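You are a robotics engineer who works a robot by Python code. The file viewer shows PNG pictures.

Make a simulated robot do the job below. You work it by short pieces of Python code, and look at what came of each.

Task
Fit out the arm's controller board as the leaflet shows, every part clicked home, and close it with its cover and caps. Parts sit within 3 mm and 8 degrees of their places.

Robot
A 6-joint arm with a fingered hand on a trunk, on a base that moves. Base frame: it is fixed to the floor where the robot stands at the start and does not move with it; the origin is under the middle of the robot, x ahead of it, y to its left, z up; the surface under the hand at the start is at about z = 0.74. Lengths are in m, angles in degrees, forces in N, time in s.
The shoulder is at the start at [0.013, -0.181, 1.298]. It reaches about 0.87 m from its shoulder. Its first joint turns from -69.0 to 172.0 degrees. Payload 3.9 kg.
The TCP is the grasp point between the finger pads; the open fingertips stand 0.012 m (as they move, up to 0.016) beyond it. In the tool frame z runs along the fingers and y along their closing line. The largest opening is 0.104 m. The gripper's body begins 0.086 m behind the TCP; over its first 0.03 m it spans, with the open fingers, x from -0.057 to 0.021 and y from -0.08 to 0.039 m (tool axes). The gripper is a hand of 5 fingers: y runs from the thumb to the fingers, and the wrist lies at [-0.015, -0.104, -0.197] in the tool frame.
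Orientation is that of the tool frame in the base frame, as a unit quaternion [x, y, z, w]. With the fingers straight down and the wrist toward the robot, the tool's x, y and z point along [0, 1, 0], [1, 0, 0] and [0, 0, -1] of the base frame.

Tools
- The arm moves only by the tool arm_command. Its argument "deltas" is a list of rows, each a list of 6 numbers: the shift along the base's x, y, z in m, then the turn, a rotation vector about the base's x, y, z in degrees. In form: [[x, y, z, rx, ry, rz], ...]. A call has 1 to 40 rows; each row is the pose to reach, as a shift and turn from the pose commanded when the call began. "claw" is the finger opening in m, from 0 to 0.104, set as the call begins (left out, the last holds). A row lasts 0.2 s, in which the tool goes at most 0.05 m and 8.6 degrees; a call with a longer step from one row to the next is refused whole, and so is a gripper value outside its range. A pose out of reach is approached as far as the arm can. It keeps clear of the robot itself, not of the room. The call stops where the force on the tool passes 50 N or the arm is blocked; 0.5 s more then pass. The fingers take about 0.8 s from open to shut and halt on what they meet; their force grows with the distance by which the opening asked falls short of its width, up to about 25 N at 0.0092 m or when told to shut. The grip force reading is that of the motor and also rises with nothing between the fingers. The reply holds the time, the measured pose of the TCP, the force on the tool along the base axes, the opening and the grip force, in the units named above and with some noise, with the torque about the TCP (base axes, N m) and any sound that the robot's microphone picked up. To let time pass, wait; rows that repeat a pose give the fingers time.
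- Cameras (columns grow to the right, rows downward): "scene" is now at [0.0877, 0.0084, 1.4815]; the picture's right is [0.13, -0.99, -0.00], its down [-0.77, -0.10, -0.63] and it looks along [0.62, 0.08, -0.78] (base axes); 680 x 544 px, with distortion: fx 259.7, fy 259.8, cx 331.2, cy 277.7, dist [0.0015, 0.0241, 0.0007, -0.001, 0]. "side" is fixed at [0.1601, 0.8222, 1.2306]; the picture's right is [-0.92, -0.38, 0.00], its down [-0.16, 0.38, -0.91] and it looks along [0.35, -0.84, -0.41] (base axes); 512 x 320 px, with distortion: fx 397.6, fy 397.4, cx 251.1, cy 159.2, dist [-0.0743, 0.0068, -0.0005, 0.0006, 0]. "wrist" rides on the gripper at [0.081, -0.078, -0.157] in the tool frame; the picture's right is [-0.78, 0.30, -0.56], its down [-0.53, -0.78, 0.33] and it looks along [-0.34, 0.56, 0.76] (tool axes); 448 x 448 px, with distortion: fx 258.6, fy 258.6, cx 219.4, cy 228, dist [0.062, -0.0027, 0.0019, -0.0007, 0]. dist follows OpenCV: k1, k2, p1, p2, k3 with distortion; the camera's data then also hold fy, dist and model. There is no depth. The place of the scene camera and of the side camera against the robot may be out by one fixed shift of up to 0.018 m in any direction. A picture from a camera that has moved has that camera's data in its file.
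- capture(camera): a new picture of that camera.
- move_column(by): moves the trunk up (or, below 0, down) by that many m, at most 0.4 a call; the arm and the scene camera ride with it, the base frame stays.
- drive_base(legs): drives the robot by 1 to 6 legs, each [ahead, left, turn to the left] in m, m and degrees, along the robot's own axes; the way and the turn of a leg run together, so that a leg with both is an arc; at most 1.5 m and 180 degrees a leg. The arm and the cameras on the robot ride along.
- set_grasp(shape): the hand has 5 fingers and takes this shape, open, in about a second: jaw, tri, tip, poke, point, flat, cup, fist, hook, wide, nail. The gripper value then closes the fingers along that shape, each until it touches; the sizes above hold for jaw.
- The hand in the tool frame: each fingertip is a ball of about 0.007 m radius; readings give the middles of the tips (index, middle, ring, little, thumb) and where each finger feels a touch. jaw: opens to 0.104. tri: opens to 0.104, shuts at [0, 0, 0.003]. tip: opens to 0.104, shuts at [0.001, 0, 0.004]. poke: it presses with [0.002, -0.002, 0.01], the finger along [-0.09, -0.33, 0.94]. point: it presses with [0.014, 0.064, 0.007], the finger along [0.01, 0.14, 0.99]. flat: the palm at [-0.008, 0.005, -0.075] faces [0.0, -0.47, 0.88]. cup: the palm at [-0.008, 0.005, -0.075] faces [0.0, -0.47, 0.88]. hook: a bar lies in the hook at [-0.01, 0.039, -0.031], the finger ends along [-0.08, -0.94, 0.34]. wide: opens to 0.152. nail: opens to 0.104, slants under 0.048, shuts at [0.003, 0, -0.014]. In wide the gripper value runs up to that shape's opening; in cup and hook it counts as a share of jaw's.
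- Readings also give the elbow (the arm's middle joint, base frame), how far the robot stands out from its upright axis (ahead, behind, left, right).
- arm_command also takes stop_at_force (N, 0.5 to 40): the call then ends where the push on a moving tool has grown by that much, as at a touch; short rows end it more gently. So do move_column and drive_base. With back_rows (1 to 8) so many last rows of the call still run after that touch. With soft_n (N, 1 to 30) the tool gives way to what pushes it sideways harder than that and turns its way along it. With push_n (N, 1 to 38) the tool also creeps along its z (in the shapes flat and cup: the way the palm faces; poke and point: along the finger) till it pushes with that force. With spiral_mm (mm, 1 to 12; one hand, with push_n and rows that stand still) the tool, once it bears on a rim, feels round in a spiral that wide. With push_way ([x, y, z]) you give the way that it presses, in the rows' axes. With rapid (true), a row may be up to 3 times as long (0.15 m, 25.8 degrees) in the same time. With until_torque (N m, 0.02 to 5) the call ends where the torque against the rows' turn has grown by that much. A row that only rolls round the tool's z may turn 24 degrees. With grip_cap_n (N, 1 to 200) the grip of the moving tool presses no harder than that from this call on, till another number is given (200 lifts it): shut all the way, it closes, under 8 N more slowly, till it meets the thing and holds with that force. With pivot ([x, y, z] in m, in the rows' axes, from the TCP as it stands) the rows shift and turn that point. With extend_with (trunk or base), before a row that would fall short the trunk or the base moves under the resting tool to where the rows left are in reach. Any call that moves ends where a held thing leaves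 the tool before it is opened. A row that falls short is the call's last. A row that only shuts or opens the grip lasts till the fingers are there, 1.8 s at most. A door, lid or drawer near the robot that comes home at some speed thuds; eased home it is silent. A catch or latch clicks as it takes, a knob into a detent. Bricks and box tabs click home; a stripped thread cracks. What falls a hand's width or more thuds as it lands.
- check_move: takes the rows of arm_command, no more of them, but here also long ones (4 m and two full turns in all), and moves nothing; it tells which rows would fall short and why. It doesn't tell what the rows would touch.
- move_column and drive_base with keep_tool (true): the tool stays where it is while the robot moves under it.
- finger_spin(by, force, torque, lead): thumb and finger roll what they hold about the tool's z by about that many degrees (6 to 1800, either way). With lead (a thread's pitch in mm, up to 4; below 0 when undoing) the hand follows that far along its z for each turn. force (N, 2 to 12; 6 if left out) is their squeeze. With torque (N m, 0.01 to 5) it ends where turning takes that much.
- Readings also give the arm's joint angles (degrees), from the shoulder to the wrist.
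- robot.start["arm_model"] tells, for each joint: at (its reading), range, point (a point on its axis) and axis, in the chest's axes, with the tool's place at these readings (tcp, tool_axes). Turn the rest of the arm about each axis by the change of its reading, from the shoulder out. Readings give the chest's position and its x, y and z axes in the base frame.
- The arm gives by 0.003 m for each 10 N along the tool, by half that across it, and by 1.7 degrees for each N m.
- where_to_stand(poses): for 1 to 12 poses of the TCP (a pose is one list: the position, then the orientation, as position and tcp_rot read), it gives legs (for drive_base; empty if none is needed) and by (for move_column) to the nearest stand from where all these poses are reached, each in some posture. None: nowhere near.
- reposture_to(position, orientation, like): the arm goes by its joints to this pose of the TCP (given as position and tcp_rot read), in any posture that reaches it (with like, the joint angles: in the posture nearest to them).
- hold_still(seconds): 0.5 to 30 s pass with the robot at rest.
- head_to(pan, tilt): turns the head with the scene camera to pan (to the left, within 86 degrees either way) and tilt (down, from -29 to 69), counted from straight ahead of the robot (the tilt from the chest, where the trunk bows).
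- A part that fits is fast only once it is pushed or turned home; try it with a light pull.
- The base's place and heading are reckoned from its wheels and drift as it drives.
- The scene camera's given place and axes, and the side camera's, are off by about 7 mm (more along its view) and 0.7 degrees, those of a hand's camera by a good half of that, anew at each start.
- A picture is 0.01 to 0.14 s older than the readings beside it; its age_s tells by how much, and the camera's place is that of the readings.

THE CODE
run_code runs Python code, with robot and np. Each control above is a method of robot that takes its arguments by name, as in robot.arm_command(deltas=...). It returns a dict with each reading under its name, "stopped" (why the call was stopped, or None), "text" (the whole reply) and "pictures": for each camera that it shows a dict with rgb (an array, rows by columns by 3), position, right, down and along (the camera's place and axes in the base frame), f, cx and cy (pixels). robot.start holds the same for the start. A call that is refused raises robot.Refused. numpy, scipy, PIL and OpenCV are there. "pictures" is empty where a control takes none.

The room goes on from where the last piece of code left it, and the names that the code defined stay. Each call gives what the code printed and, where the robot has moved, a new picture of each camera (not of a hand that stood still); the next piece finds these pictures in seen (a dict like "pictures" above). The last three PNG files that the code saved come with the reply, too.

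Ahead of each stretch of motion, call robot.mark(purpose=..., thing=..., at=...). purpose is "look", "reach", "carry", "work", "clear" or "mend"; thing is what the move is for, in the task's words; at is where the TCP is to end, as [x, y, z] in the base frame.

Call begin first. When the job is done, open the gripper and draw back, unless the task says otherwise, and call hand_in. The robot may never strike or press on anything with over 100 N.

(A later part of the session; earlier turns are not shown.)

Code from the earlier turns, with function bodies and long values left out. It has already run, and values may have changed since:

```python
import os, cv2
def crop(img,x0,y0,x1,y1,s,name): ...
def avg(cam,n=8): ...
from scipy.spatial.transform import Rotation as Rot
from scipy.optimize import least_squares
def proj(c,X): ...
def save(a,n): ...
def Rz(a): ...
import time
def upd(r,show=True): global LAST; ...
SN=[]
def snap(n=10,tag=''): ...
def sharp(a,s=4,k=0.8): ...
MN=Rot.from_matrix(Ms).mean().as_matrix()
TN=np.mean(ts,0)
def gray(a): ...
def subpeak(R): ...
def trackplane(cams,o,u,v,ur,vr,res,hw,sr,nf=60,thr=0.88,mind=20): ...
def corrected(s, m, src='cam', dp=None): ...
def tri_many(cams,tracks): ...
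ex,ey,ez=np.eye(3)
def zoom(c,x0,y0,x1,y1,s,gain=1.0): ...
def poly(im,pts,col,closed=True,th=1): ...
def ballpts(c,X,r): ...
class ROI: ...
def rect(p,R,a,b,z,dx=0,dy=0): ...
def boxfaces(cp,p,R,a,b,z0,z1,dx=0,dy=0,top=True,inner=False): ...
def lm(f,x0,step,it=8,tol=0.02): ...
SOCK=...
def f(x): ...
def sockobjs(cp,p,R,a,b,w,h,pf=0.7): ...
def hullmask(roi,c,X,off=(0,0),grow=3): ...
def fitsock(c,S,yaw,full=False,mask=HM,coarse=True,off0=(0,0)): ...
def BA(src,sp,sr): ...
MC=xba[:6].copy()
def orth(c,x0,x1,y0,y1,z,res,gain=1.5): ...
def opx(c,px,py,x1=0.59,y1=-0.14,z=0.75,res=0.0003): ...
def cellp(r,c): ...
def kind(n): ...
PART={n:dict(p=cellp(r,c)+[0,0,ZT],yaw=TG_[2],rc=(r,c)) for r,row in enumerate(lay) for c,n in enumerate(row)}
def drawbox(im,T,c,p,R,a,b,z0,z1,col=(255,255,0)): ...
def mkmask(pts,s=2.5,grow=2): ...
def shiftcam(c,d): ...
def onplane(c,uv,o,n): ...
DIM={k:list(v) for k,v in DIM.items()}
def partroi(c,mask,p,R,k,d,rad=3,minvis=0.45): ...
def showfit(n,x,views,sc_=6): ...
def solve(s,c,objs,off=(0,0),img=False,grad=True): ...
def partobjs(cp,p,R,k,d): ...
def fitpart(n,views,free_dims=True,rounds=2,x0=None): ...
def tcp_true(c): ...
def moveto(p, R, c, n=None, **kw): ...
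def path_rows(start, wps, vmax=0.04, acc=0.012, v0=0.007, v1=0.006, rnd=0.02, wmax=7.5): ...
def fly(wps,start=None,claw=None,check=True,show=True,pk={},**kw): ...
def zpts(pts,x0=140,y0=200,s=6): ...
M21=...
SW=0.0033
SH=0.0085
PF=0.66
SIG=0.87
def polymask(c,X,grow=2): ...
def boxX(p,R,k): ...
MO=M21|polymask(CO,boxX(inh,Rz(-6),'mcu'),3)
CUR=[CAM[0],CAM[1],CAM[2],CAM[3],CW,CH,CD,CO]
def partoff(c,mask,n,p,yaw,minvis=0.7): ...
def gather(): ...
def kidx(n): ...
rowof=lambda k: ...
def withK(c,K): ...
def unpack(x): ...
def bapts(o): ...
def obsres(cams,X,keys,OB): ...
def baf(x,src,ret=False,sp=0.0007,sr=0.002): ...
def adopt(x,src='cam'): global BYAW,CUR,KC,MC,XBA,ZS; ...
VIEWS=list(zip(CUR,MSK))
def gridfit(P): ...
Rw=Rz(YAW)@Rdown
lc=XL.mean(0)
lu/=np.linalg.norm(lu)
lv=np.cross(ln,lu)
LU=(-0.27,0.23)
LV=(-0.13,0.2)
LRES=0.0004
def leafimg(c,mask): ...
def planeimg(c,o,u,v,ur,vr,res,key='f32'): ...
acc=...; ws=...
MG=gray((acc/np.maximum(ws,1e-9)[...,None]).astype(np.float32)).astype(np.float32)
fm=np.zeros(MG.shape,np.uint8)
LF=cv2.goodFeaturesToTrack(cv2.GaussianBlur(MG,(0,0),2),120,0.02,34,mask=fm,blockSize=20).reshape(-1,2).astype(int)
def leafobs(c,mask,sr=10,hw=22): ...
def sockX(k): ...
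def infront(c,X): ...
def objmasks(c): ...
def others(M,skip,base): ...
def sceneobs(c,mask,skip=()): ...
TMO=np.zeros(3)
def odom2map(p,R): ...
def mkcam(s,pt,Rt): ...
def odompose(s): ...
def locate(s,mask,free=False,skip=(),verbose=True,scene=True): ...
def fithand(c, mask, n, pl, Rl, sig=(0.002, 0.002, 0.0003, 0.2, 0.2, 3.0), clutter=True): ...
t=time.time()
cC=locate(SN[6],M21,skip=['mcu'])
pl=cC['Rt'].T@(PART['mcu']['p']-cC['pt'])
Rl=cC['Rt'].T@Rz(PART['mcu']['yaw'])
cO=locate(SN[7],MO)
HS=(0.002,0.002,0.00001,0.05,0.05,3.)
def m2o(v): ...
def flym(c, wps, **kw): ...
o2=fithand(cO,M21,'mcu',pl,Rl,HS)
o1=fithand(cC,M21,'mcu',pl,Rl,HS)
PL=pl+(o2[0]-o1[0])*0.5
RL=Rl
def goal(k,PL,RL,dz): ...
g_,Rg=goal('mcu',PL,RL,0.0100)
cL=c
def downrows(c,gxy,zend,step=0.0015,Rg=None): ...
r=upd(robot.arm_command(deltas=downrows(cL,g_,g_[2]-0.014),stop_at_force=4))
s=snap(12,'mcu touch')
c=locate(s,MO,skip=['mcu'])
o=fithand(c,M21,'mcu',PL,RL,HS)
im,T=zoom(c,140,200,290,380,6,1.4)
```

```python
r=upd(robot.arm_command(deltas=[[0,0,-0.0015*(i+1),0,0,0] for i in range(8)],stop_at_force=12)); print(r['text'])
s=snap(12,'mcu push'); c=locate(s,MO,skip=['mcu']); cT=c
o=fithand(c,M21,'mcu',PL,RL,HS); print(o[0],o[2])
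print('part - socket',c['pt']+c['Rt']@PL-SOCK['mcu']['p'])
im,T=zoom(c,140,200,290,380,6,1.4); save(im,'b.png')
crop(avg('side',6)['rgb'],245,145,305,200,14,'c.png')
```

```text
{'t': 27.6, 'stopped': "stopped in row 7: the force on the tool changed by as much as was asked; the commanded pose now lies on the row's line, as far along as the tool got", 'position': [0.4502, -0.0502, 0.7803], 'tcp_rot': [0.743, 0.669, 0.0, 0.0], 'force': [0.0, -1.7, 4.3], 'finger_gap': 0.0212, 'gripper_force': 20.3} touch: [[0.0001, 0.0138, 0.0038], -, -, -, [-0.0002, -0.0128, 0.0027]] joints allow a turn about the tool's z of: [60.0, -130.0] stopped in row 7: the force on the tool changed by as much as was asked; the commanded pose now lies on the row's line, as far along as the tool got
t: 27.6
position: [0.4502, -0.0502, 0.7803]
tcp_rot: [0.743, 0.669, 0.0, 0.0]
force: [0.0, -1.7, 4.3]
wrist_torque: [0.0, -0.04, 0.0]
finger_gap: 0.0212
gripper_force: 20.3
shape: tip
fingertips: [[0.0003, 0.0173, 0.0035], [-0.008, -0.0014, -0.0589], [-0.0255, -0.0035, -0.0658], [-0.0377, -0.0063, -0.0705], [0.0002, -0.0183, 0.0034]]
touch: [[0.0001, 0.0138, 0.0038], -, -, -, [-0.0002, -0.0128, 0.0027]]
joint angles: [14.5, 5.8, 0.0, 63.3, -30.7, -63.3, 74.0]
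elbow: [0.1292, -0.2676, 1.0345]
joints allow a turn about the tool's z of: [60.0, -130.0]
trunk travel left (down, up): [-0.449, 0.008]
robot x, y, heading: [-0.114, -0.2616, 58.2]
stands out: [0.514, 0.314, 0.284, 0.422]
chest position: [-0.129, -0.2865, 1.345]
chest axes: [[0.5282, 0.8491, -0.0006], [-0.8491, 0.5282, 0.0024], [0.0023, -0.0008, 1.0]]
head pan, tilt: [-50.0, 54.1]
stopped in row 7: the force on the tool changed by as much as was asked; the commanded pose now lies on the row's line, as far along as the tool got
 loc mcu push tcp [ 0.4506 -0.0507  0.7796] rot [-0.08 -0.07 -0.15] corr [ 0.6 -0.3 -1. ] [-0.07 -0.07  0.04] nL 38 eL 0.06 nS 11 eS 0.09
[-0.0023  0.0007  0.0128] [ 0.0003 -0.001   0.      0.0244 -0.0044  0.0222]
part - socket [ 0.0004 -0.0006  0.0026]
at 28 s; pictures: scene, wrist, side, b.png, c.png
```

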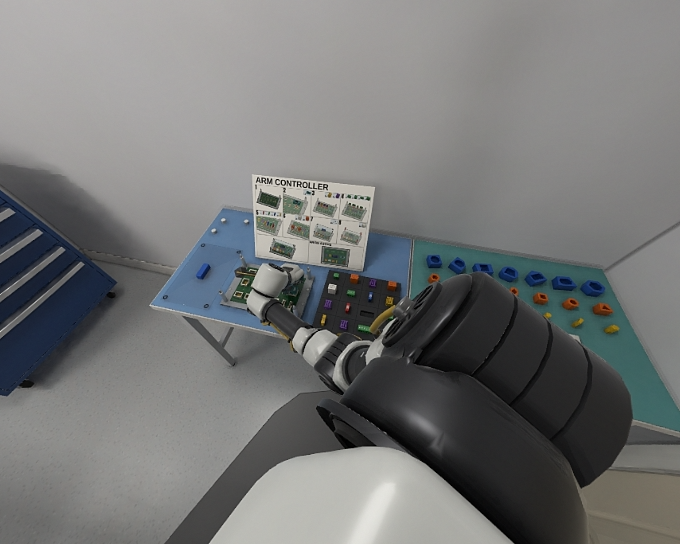

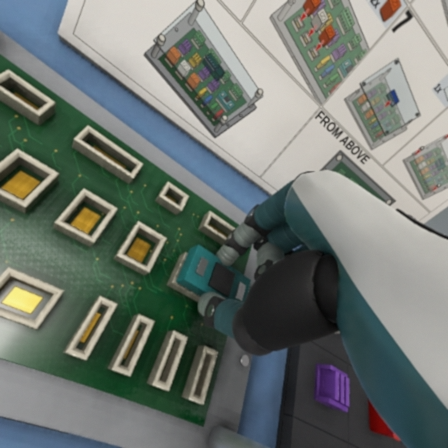

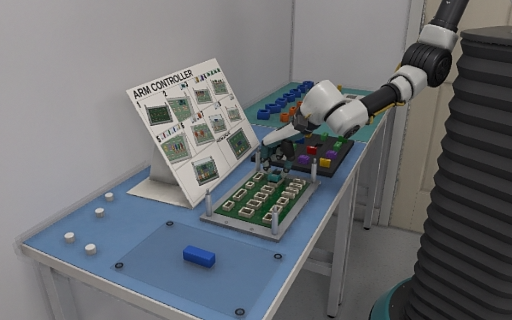

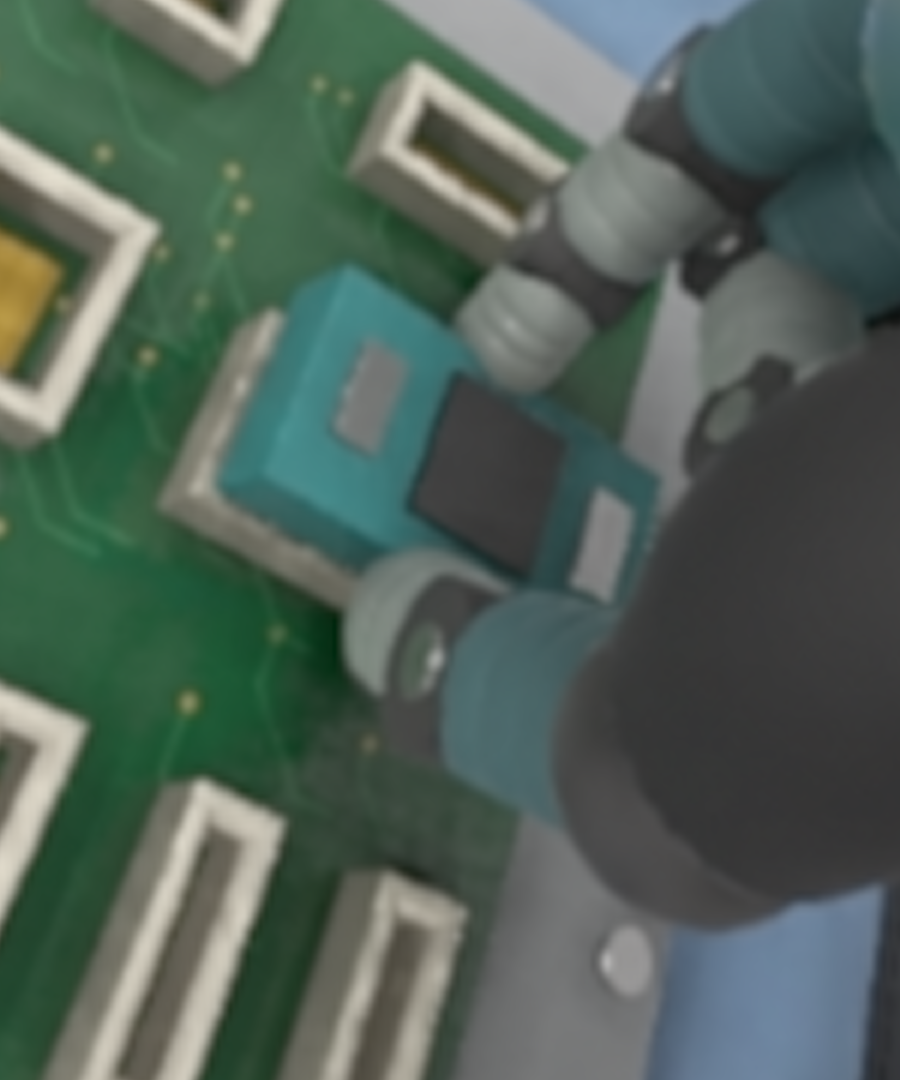

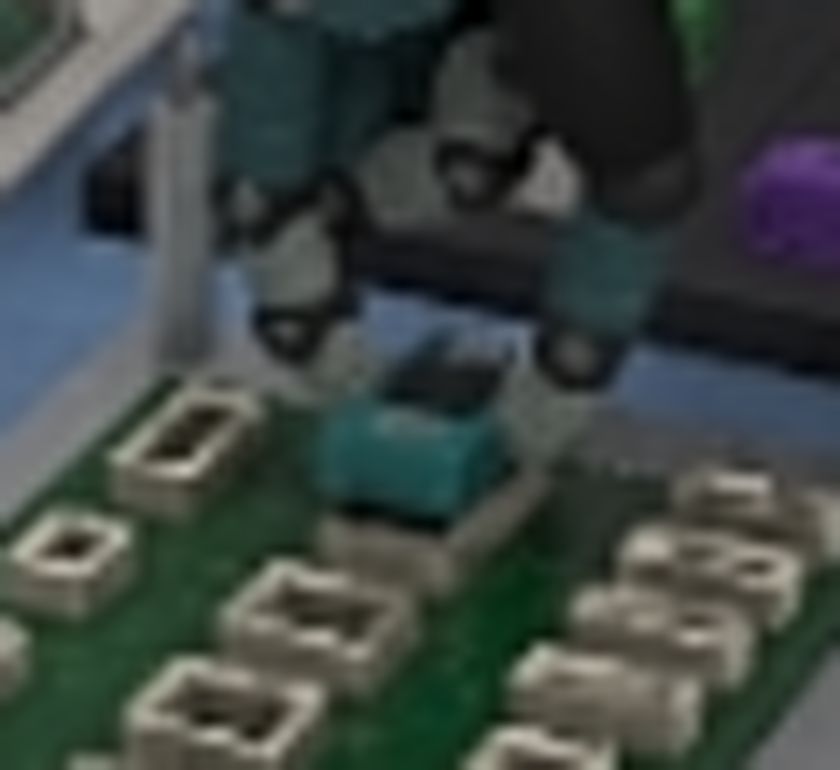

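```python
o=fithand(cT,M21,'mcu',PL,RL,(0.002,0.002,0.0003,8,3,3.)); print(o[0],o[2],o[3]); save(o[4],'a.png')
Pw=cT['pt']+cT['Rt']@o[0]; print('part-socket',Pw-SOCK['mcu']['p'],np.degrees(Rot.from_matrix(cT['Rt']@o[1]@Rz(-BYAW)).as_rotvec()))
def fitsockmulti(k,views,x0=None):
    S=SOCK[k]; rs=[]
    for c,m in views:
        X=sockX(k); r=ROI(c,X,pad=6,sig=SIG,mask=m)
        if r.ok:
            r.w=r.w*hullmask(r,c,X,grow=3)
            if r.w.sum()>200: rs.append((c,r))
    def ob(c,x):
        p=S['p']+x[:3]; R=Rz(BYAW+x[3]); a,b,w,h=x[4:8]; op=rect(p,R,a-2*w,b-2*w,0); O=sockobjs(c['position'],p,R,a,b,w,h)[:2]
        return O+[dict(faces=[rect(p,R,x[8],x[9],-h+0.0003)],clip=op)]
    x,e=lm(lambda x:np.concatenate([r.solve(c,ob(c,x)) for c,r in rs]),[0,0,0,0,S['a'],S['b'],SW,SH,(S['a']-2*SW)*PF,(S['b']-2*SW)*PF],[1e-4]*3+[.2]+[1.5e-4]*6,12)
    print(k,len(rs),np.round(x[:3]*1000,2),round(x[3],2),np.round(x[4:]*1000,2),round(e,2))
    ims=[np.pad(np.hstack([r.im,128+3*(r.im-r.solve(c,ob(c,x),img=True))*r.w[...,None]]),((0,0),(0,0),(0,0))) for c,r in rs]; Wd=max(i.shape[1] for i in ims)
    return x,cv2.resize(np.clip(np.vstack([np.pad(i,((0,0),(0,Wd-i.shape[1]),(0,0))) for i in ims]),0,255).astype(np.uint8),None,fx=4,fy=4,interpolation=cv2.INTER_CUBIC)
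VS=[VIEWS[j] for j in (0,1,2,3,7)]
x,im=fitsockmulti('mcu',VS); save(im,'b.png')
for k in ('d4','d3','t4','t2','t5','r3','f3'): fitsockmulti(k,VS)
```

```text
[-0.0014  0.0003  0.0119] [-0.0001 -0.0005  0.0009  2.2803 -0.6809  0.9031] 5.787465746006311
part-socket [ 0.0004 -0.0007  0.0035] [ 2.0596 -0.73    0.7798]
mcu 4 [ 0.1   0.08 -0.32] 0.05 [25.42 51.34  3.24  8.69 11.87 31.75] 6.77
d4 4 [ 0.21  0.03 -0.43] 0.17 [28.56 23.47  3.35  8.75 14.45 10.83] 6.97
d3 4 [ 0.3   0.11 -0.52] 0.21 [28.44 23.27  3.2   9.09 14.71 10.94] 7.36
t4 4 [ 0.26  0.13 -0.45] 0.04 [16.54 35.48  3.54  8.37  7.18 18.88] 6.76
t2 3 [ 0.41  0.02 -0.66] 0.29 [16.67 20.74  3.54  8.    6.33  8.78] 6.83
t5 4 [ 0.25  0.19 -0.42] 0.1 [16.54 42.97  3.52  8.    6.11 24.5 ] 7.12
r3 3 [ 0.38  0.11 -1.39] 0.19 [20.4  27.69  3.48  8.84  8.75 13.58] 8.95
f3 4 [-0.01  0.04  0.03] 0.12 [30.39 11.35  3.22  8.42 16.27  2.94] 7.03
at 28 s; pictures: a.png, b.png
```

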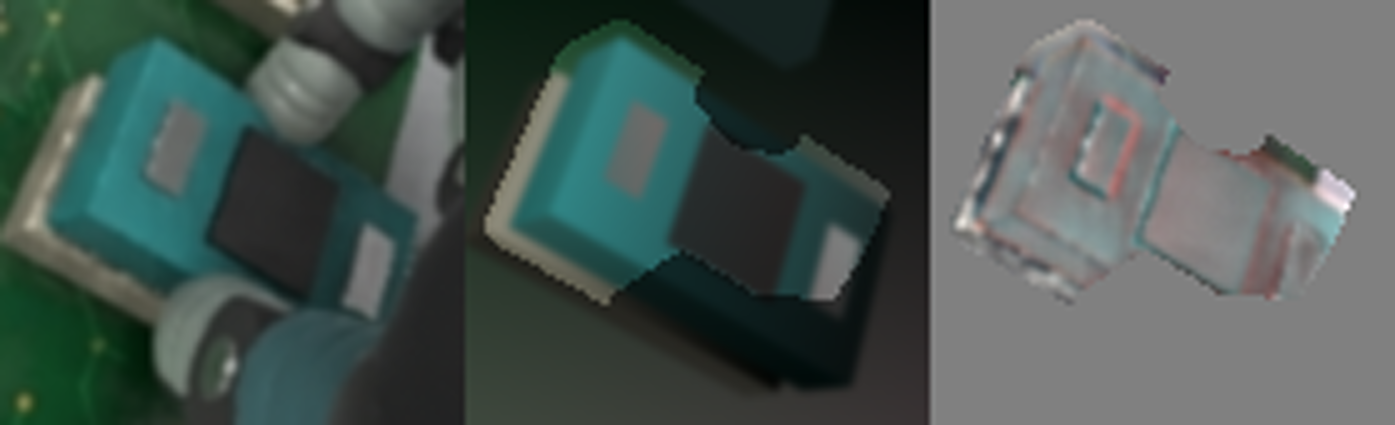

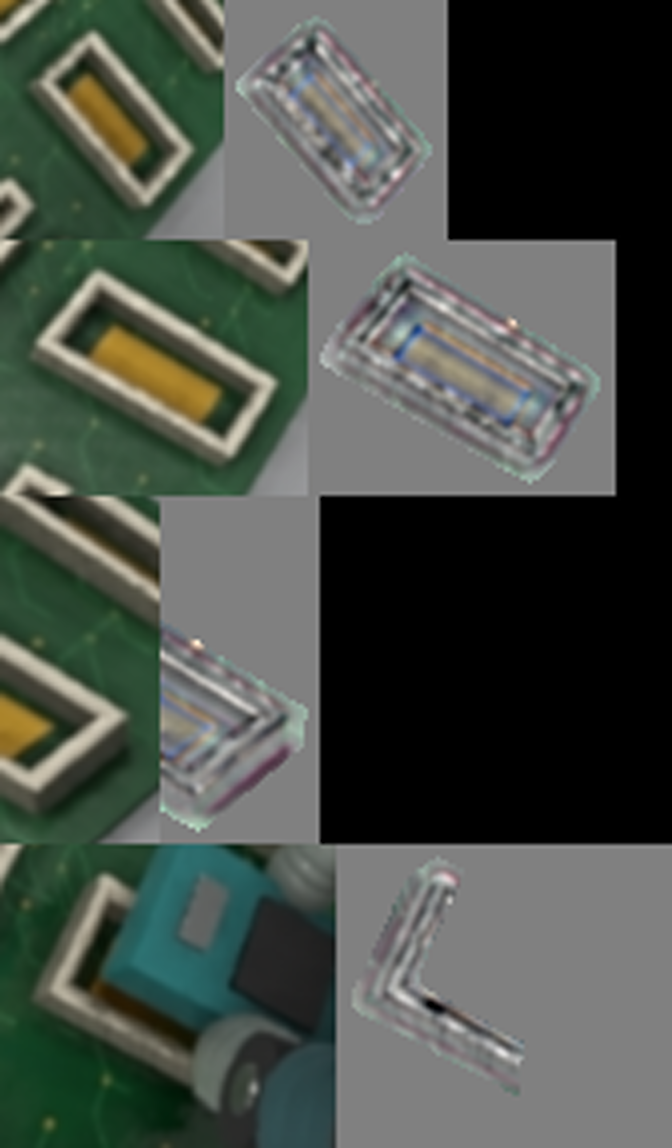

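```python
_po=partobjs
def partobjs(cp,p,R,k,d):
    if k!='mcu': return _po(cp,p,R,k,d)
    a,b,h,z0=d[:4]
    return [dict(faces=boxfaces(cp,p,R,a,b,z0,h)),dict(faces=boxfaces(cp,p,R,d[5],d[6],h,h+d[9],dy=d[7])),dict(faces=boxfaces(cp,p,R,d[4],d[4],h,h+d[8])),dict(faces=boxfaces(cp,p,R,d[5],d[6],h,h+d[9],dy=-d[7]))]
DIM['mcu']=[0.0262,0.052,0.0131,0.002,0.018,0.012,0.006,0.018,0.001,0.001]
def fitpart(n,views,free_dims=True,rounds=2,x0=None,minvis=0.6):
    P_=PART[n]; k=kind(n); x=np.r_[P_['p'][:2],P_['yaw'],DIM[k]] if x0 is None else np.array(x0); nf=len(x) if free_dims else 3; xi=x.copy()
    for rd in range(rounds):
        rs=[(c,partroi(c,m,np.r_[x[:2],P_['p'][2]],Rz(x[2]),k,x[3:],4 if rd==0 else 3,minvis)) for c,m in views]; rs=[r for r in rs if r[1] is not None]
        if not rs: return None
        def f(y):
            z=np.r_[y,x[nf:]]; return np.concatenate([r.solve(c,partobjs(c['position'],np.r_[z[:2],P_['p'][2]],Rz(z[2]),k,z[3:])) for c,r in rs]+[(z[3:]-xi[3:])/0.001*20])
        y,e=lm(f,x[:nf],([1e-4,1e-4,0.3]+[1.5e-4]*14)[:nf]); x[:nf]=y
    return x,e,len(rs)
o=fitpart('mcu',VIEWS[2:7],minvis=0.15); print(o[2],(o[0][:2]-PART['mcu']['p'][:2])*1000,o[0][2],o[0][3:]*1000,o[1])
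DIM['mcu']=list(o[0][3:])
for c in (cC,cO,cL,locate(SN[-2],MO,skip=['mcu']),cT):
    o=fithand(c,M21,'mcu',pl,Rl,(0.002,0.002,0.0006,8,2,3.)); Pw=c['pt']+c['Rt']@o[0]; Rr=c['Rt']@o[1]
    print(c['tag'],np.round(o[2]*[1e3,1e3,1e3,1,1,1],2),round(o[3],2),'| foot-socket',np.round(Rz(-BYAW)@(Pw+Rr@[0,0,-0.006]-SOCK['mcu']['p'])*1000,2),np.round(np.degrees(Rot.from_matrix(Rz(-BYAW)@Rr).as_rotvec()),2))
s=snap(60,'mcu push hq'); SN.pop()
save(zoom(s,0,160,170,340,7)[0],'a.png')
```

```text
5 [0.1652 0.1452] -5.714639453618778 [27.0785 52.1875 12.8843  1.9469 17.853  12.1129  6.6225 18.0443  1.9655  1.1965] 3.460754777582116
 loc mcu touch tcp [ 0.4506 -0.0501  0.7817] rot [-0.04 -0.04 -0.07] corr [-0.1  0.3 -0.1] [-0.17 -0.01  0.04] nL 38 eL 0.06 nS 11 eS 0.15
mcu closed [-0.26  0.31  0.64 -0.5   0.19 -0.17] 2.81 | foot-socket [ -24.7  -273.8   -13.49] [-0.52  0.14 -0.24]
mcu over [-0.92  0.88  1.51  0.21  1.66  0.03] 4.75 | foot-socket [-0.45 -1.11 13.13] [-0.1   1.65 -0.01]
mcu low [-0.7   0.69  1.28  0.08  0.97  0.31] 5.23 | foot-socket [-0.36  0.2   5.84] [-0.21  0.96  0.26]
mcu touch [-0.68  0.65  1.4  -0.06  0.71  0.32] 4.95 | foot-socket [-0.42  0.54  0.02] [-0.31  0.66  0.28]
mcu push [-0.79  0.3   1.88  3.8   0.57  0.93] 5.14 | foot-socket [-0.49  0.67 -1.49] [3.5  0.88 0.81]
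at 28 s; pictures: a.png
```

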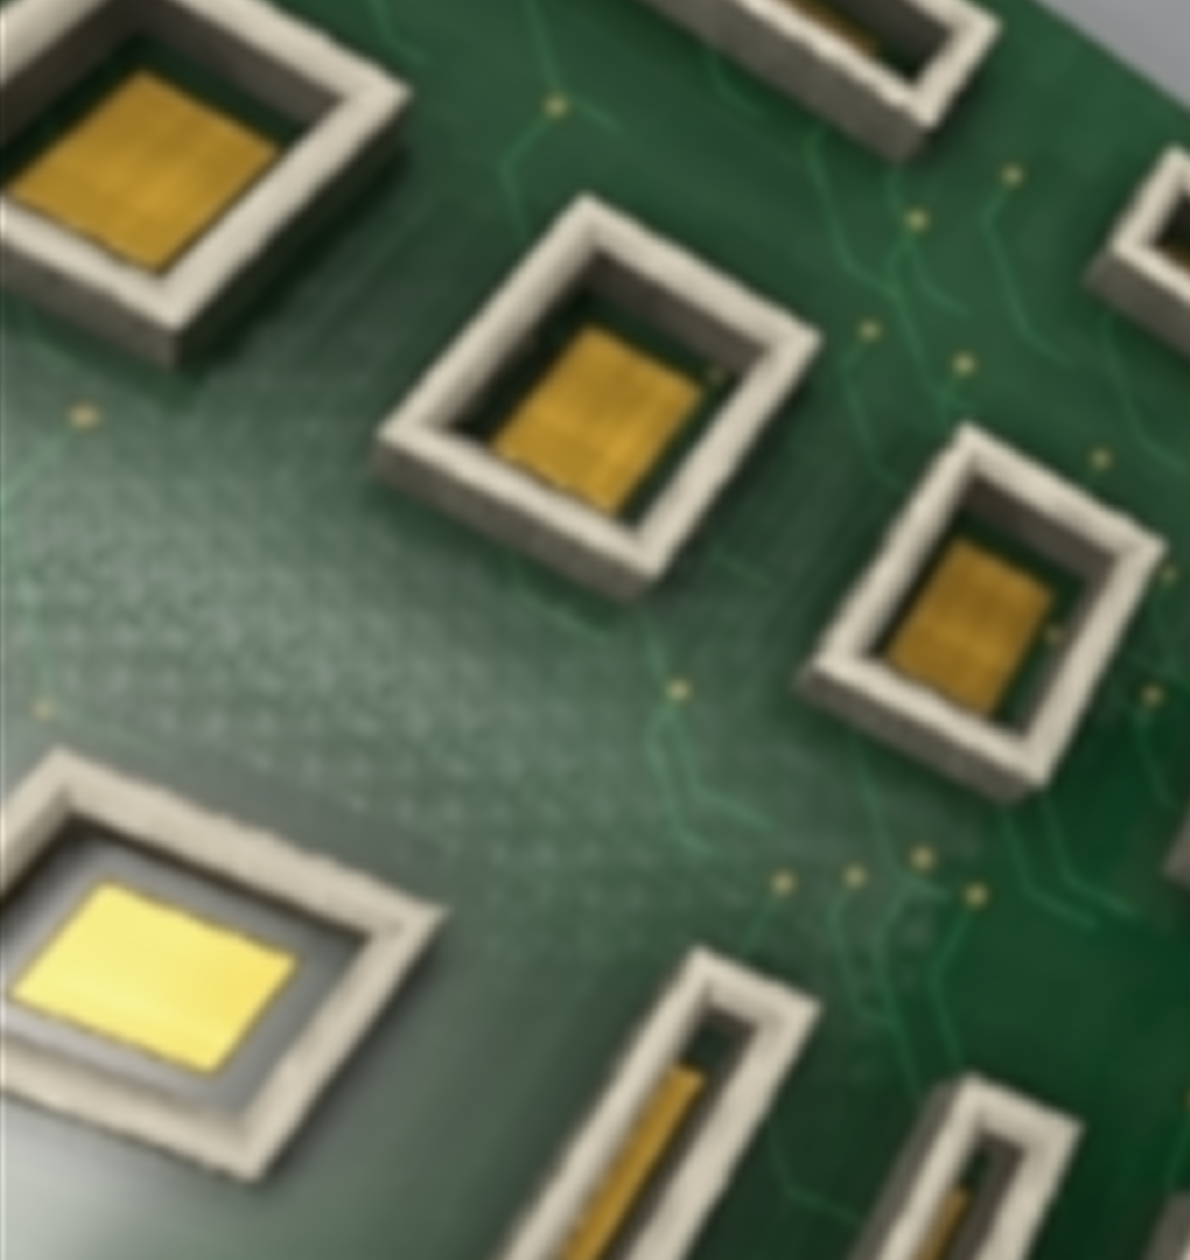

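```python
o=fithand(cT,M21,'mcu',pl,Rl,(0.002,0.002,0.0006,8,0.05,3.)); PL,RL=o[0],o[1]; print(o[2])
g_,Rg=goal('mcu',PL,RL,0.0075); print(g_,cT['pt'],np.degrees(Rot.from_matrix(Rg@cT['Rt'].T).as_rotvec()))
robot.mark(purpose='mend',thing='controller module (step 2)',at=[float(v) for v in g_])
r=flym(cT,[(g_,Rg)],pk=dict(v0=0.002,acc=0.001,v1=0.002,vmax=0.005,wmax=2.0))
s=snap(16,'mcu level'); c=locate(s,MO,skip=['mcu']); cL=c
o=fithand(c,M21,'mcu',PL,RL,(0.002,0.002,0.0001,8,0.05,3.)); Pw=c['pt']+c['Rt']@o[0]; Rr=c['Rt']@o[1]
print(np.round(o[2]*[1e3,1e3,1e3,1,1,1],2),round(o[3],2),'| foot-socket',np.round(Rz(-BYAW)@(Pw+Rr@[0,0,-0.006]-SOCK['mcu']['p'])*1000,2),np.round(np.degrees(Rot.from_matrix(Rz(-BYAW)@Rr).as_rotvec()),2))
im,T=zoom(c,140,200,290,380,6,1.4); save(im,'b.png')
```

```text
[-0.0007  0.0003  0.0018  3.845   0.0036  1.0225]
[ 0.4509 -0.0503  0.7827] [ 0.4506 -0.0507  0.7796] [-3.6236  0.0441 -0.8999]
{'t': 28.7, 'stopped': None, 'position': [0.4501, -0.05, 0.7808], 'tcp_rot': [0.748, 0.663, -0.021, 0.021], 'force': [1.4, -1.4, -1.1], 'finger_gap': 0.0212, 'gripper_force': 19.8} touch: [[0.0001, 0.0134, 0.0043], -, -, -, [0.0006, -0.0129, 0.0029]] joints allow a turn about the tool's z of: [50.0, -130.0]
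 loc mcu level tcp [ 0.4505 -0.0507  0.7801] rot [-3.47  0.06 -0.92] corr [ 0.3 -0.2 -0.3] [-0.02 -0.05  0.1 ] nL 36 eL 0.07 nS 14 eS 0.15
[-0.16  0.68  0.1   3.66  0.    0.74] 5.37 | foot-socket [-0.7   1.35 -0.91] [3.87 0.48 0.87]
at 29 s; pictures: scene, wrist, side, b.png
```

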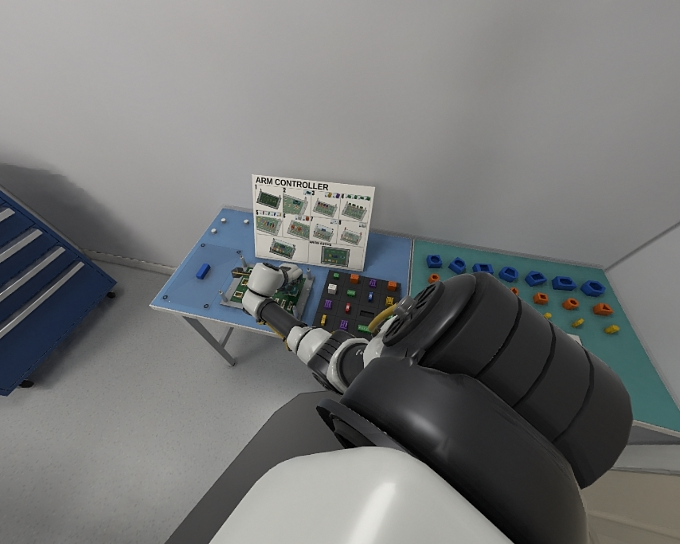

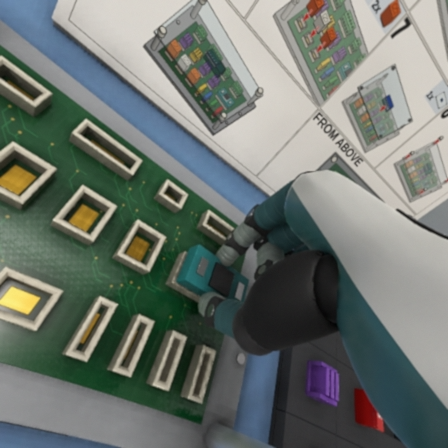

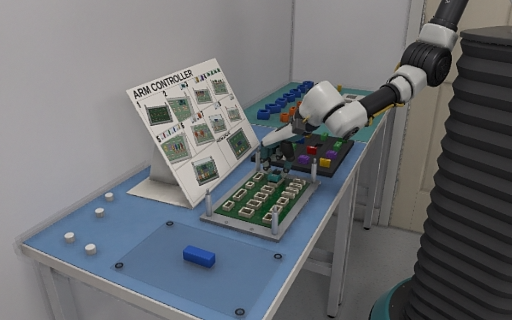

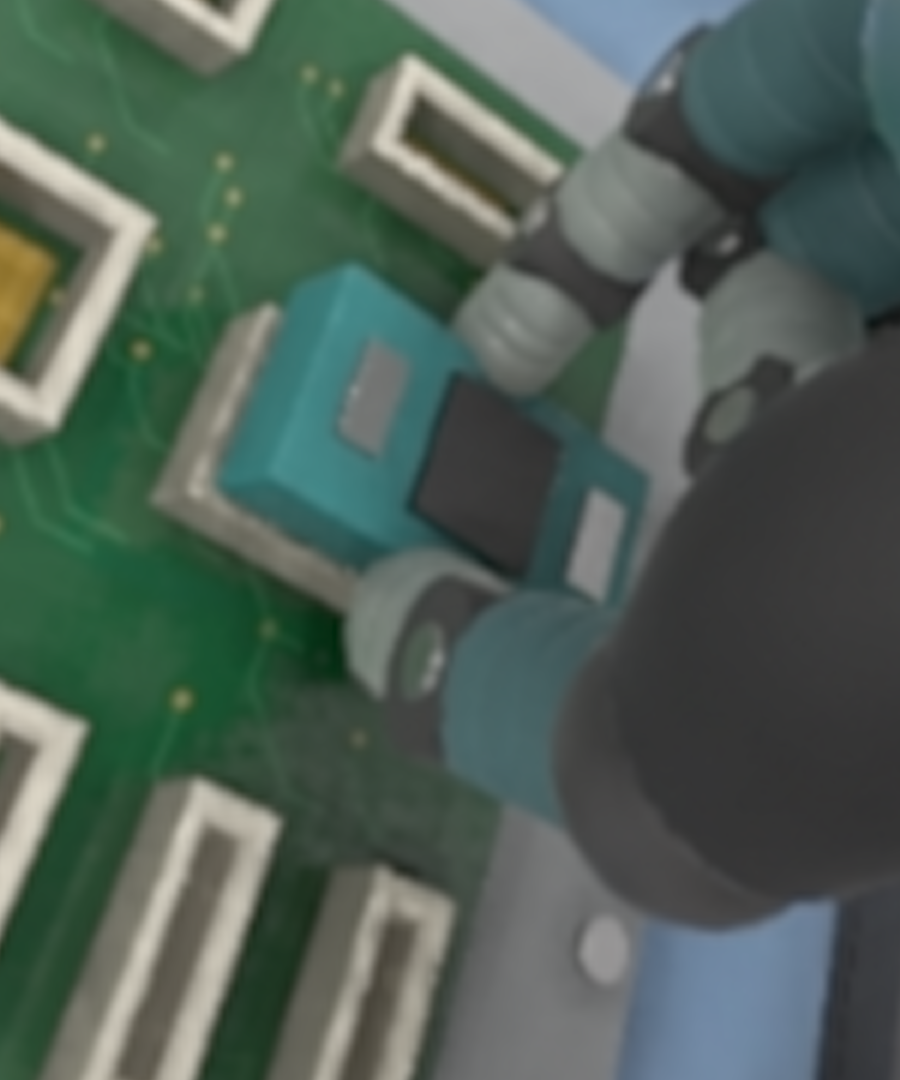

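```python
r=upd(robot.hold_still(seconds=1.0)); print(r['wrist_torque'])
s=snap(60,'mcu level hq'); c=locate(s,MO,skip=['mcu']); cL=c
o=fithand(c,M21,'mcu',PL,RL,(0.002,0.002,0.002,8,2,3.)); Pw=c['pt']+c['Rt']@o[0]; Rr=c['Rt']@o[1]
print(np.round(o[2]*[1e3,1e3,1e3,1,1,1],2),round(o[3],2),'| foot-socket',np.round(Rz(-BYAW)@(Pw+Rr@[0,0,-0.006]-SOCK['mcu']['p'])*1000,2),np.round(np.degrees(Rot.from_matrix(Rz(-BYAW)@Rr).as_rotvec()),2))
save(o[4],'a.png')
def bview(c,k,half=(0.022,0.032),z=0,res=0.00006,gain=1.0):
    im=planeimg(c,SOCK[k]['p']+[0,0,z],Rz(BYAW)@-ey,Rz(BYAW)@ex,(-half[1],half[1]),(-half[0],half[0]),res)[0]
    return (255*(np.clip(im,0,255)/255)**(1/gain)).astype(np.uint8)
save(np.vstack([np.hstack([sharp(bview(c,k,(0.02,0.018),res=0.00008),12,1.0) for k in ks]) for ks in (('r3','d3','d4'),('f1','f2','t2'))]),'b.png')
save(np.vstack([np.hstack([bview(c_,'mcu',res=0.0001,gain=1.3) for c_ in cs]) for cs in ((CUR[2],cO),(cT,cL))]),'c.png')
```

```text
{'t': 29.7, 'stopped': None, 'position': [0.4498, -0.0509, 0.7789], 'tcp_rot': [0.747, 0.664, -0.02, 0.022], 'force': [1.2, -2.5, -1.3], 'finger_gap': 0.0212, 'gripper_force': 20.0} mean force: [1.3, -2.1, -1.56] touch: [[-0.0003, 0.0143, 0.0033], -, -, -, [0.0, -0.0128, 0.0035]]
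[0.03, -0.06, 0.0]
 loc mcu level hq tcp [ 0.4505 -0.0506  0.7805] rot [-3.54  0.02 -0.89] corr [0.5 0.4 0.8] [-0.08  0.    0.03] nL 36 eL 0.08 nS 14 eS 0.13
[-1.08  2.03  1.96  3.62  1.31  0.62] 5.31 | foot-socket [-2.05  2.64  1.36] [3.63 1.73 0.77]
at 30 s; pictures: scene, wrist, side, a.png, b.png, c.png
```

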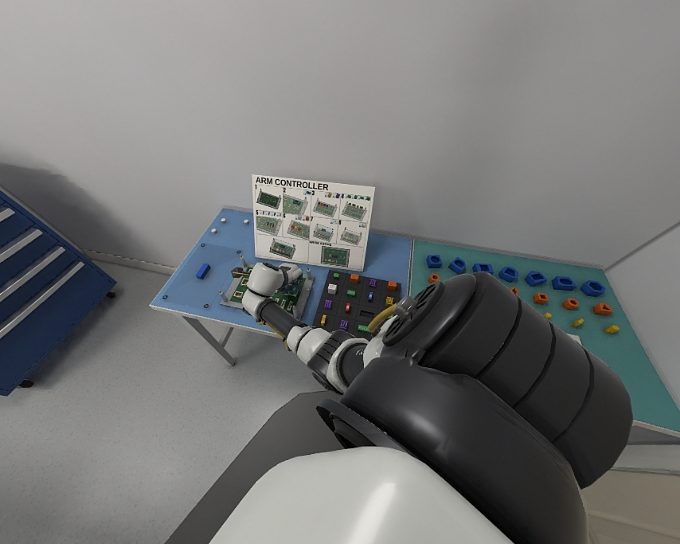

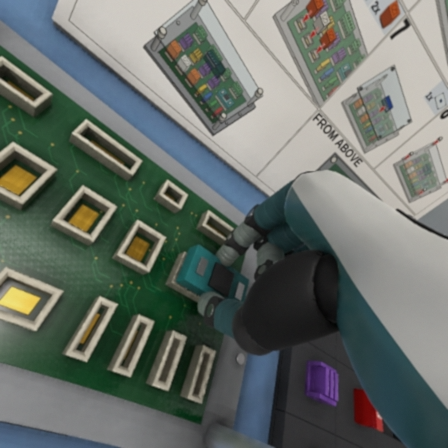

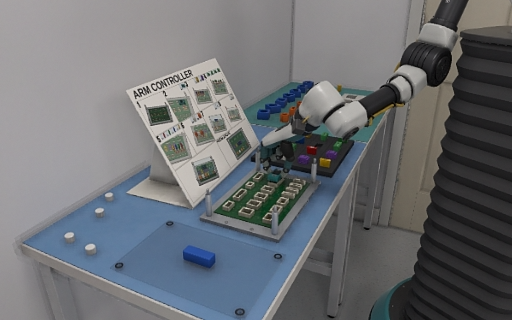

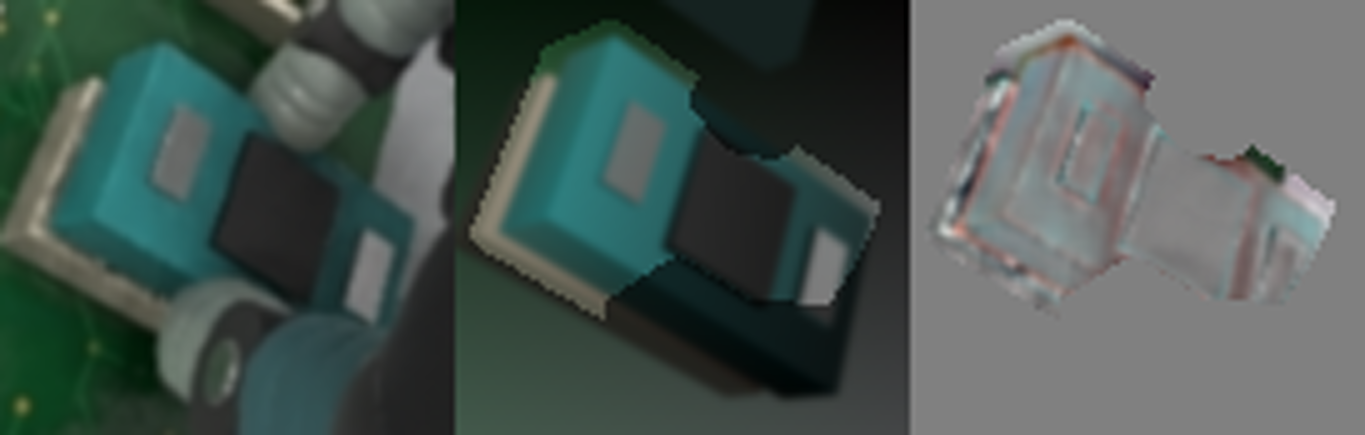

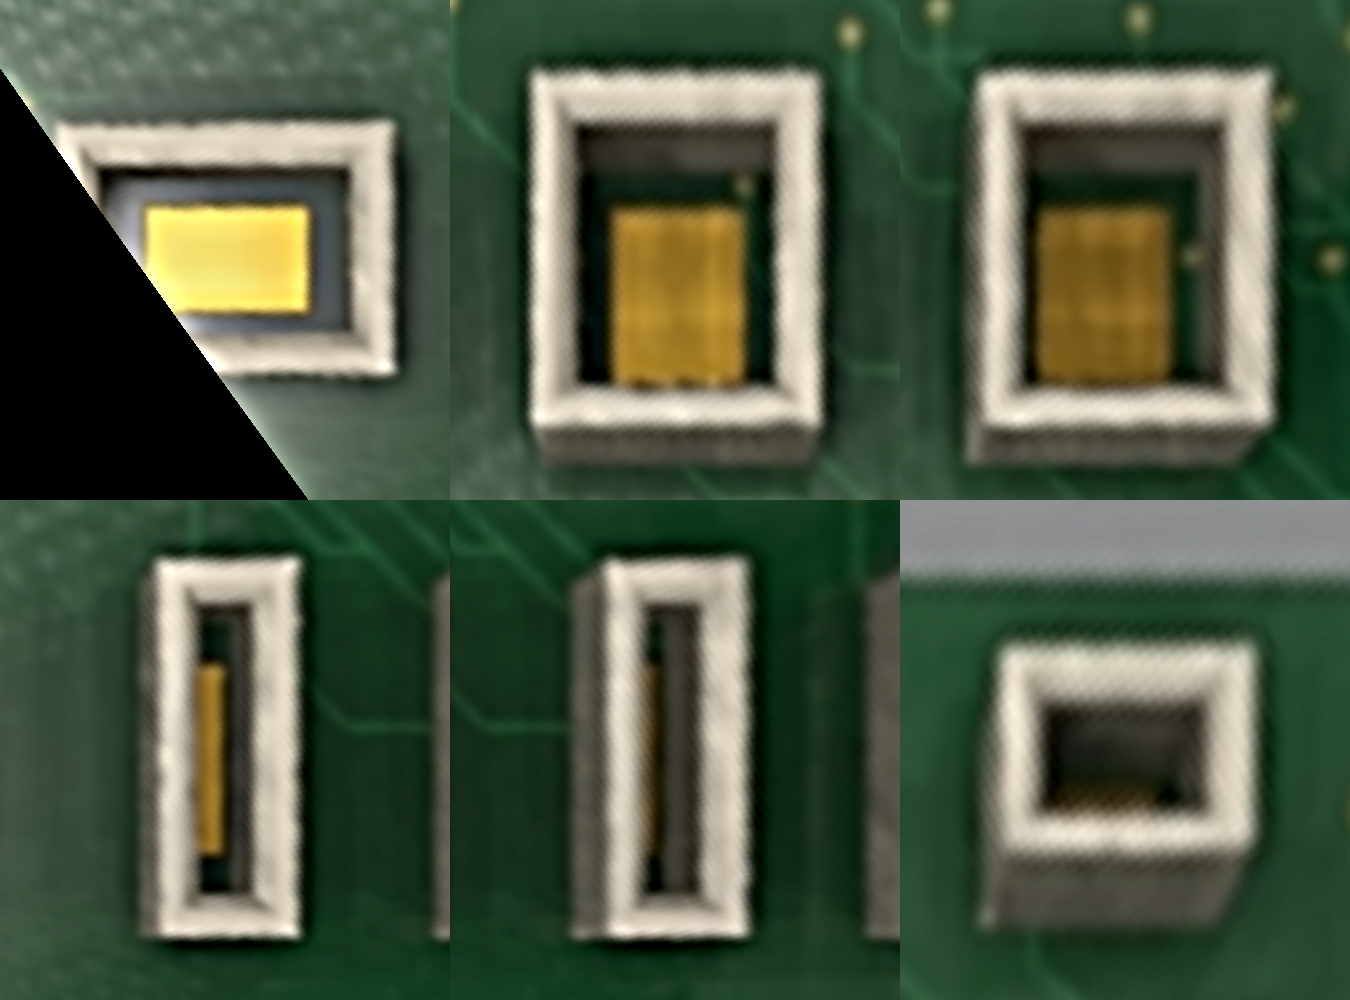

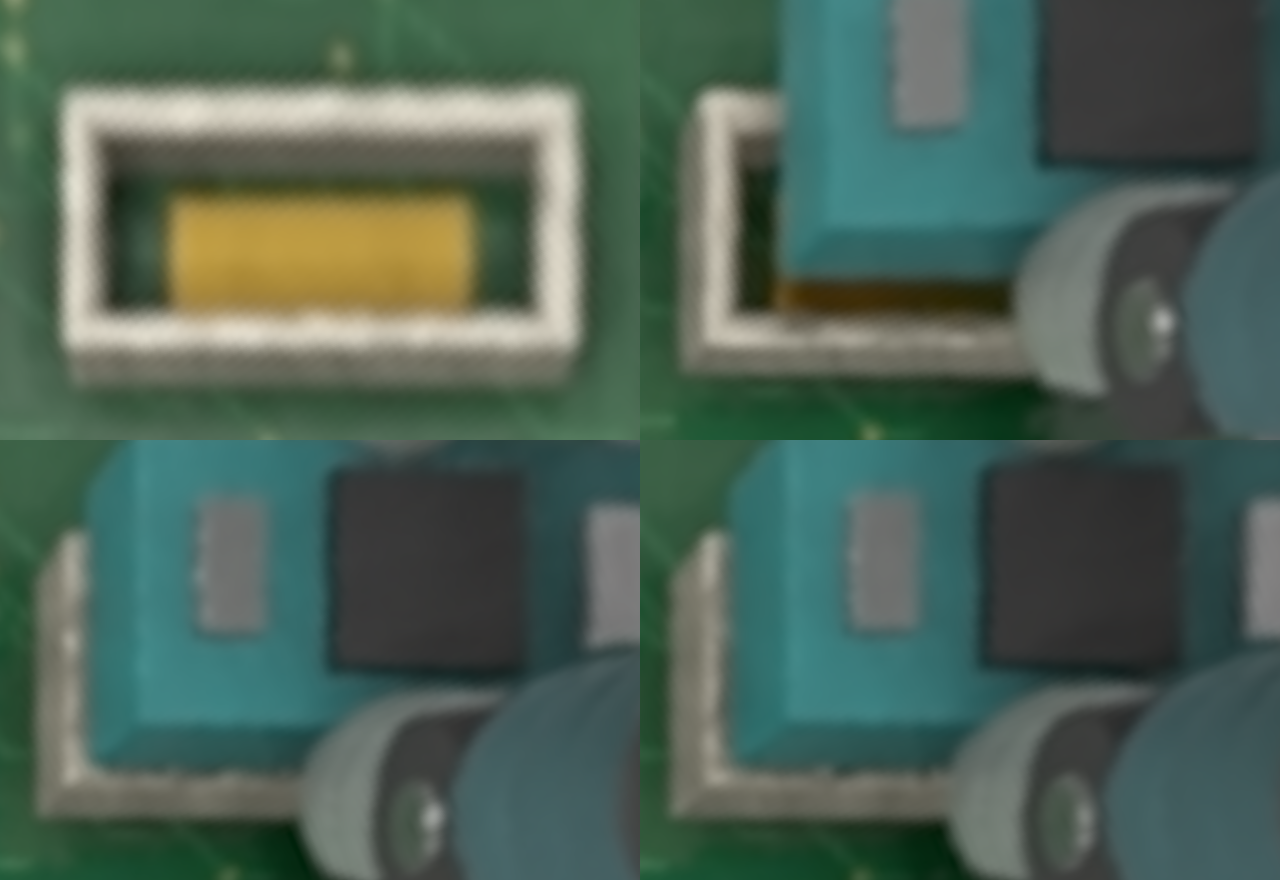

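```python
rows=[[0.0001,0.0004,0.001,0,0,0],[0.0002,0.0008,0.002,0,0,0],[0.0002,0.0008,0.003,0,0,0],[0.0002,0.0006,0.004,0,0,0],[0.0002,0.0006,0.004,0,0,0],[0.0002,0.0006,0.004,0,0,0]]
r=upd(robot.arm_command(deltas=rows,stop_at_force=10)); print(r['wrist_torque'])
s=snap(30,'mcu freed'); c=locate(s,MO,skip=['mcu']); cL=c
def rep(c,mask,n,k,PL,RL,sig):
    o=fithand(c,mask,n,PL,RL,sig); Pw=c['pt']+c['Rt']@o[0]; Rr=c['Rt']@o[1]
    print('  hand fit',np.round(o[2]*[1e3,1e3,1e3,1,1,1],2),round(o[3],2),'| foot-socket',np.round(Rz(-BYAW)@(Pw+Rr@[0,0,-0.006]-SOCK[k]['p'])*1000,2),np.round(np.degrees(Rot.from_matrix(Rz(-BYAW)@Rr).as_rotvec()),2))
    return o
o=rep(c,M21,'mcu','mcu',pl,Rl,(0.002,0.002,0.00001,8,0.05,3.))
o=rep(c,M21,'mcu','mcu',pl,Rl,(0.002,0.002,0.0006,8,0.05,3.))
im,T=zoom(c,140,200,290,380,6,1.4); save(im,'b.png')
crop(avg('side',6)['rgb'],245,145,305,200,14,'c.png')
```

```text
{'t': 31.0, 'stopped': None, 'position': [0.4498, -0.0487, 0.7853], 'tcp_rot': [0.748, 0.663, -0.02, 0.022], 'force': [0.1, -0.3, -0.4], 'finger_gap': 0.0214, 'gripper_force': 20.2} mean force: [-0.1, 0.24, -0.6] touch: [[0.0015, 0.0124, 0.0038], -, -, -, [0.002, -0.0147, 0.0027]] joints allow a turn about the tool's z of: [50.0, -130.0]
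[0.03, 0.02, -0.01]
 loc mcu freed tcp [ 0.4504 -0.0487  0.7848] rot [-3.54  0.04 -0.93] corr [ 0.7 -0.2 -0.5] [-0.11 -0.    0.1 ] nL 38 eL 0.06 nS 13 eS 0.11
  hand fit [-0.24  0.66  0.    1.28  0.   -2.26] 5.6 | foot-socket [-0.09  1.18  1.85] [-2.4  -0.1  -3.16]
  hand fit [-0.7   1.32  1.05  1.83  0.   -2.02] 5.72 | foot-socket [-0.63  1.94  2.9 ] [-1.85 -0.04 -2.92]
at 31 s; pictures: scene, wrist, side, b.png, c.png
```

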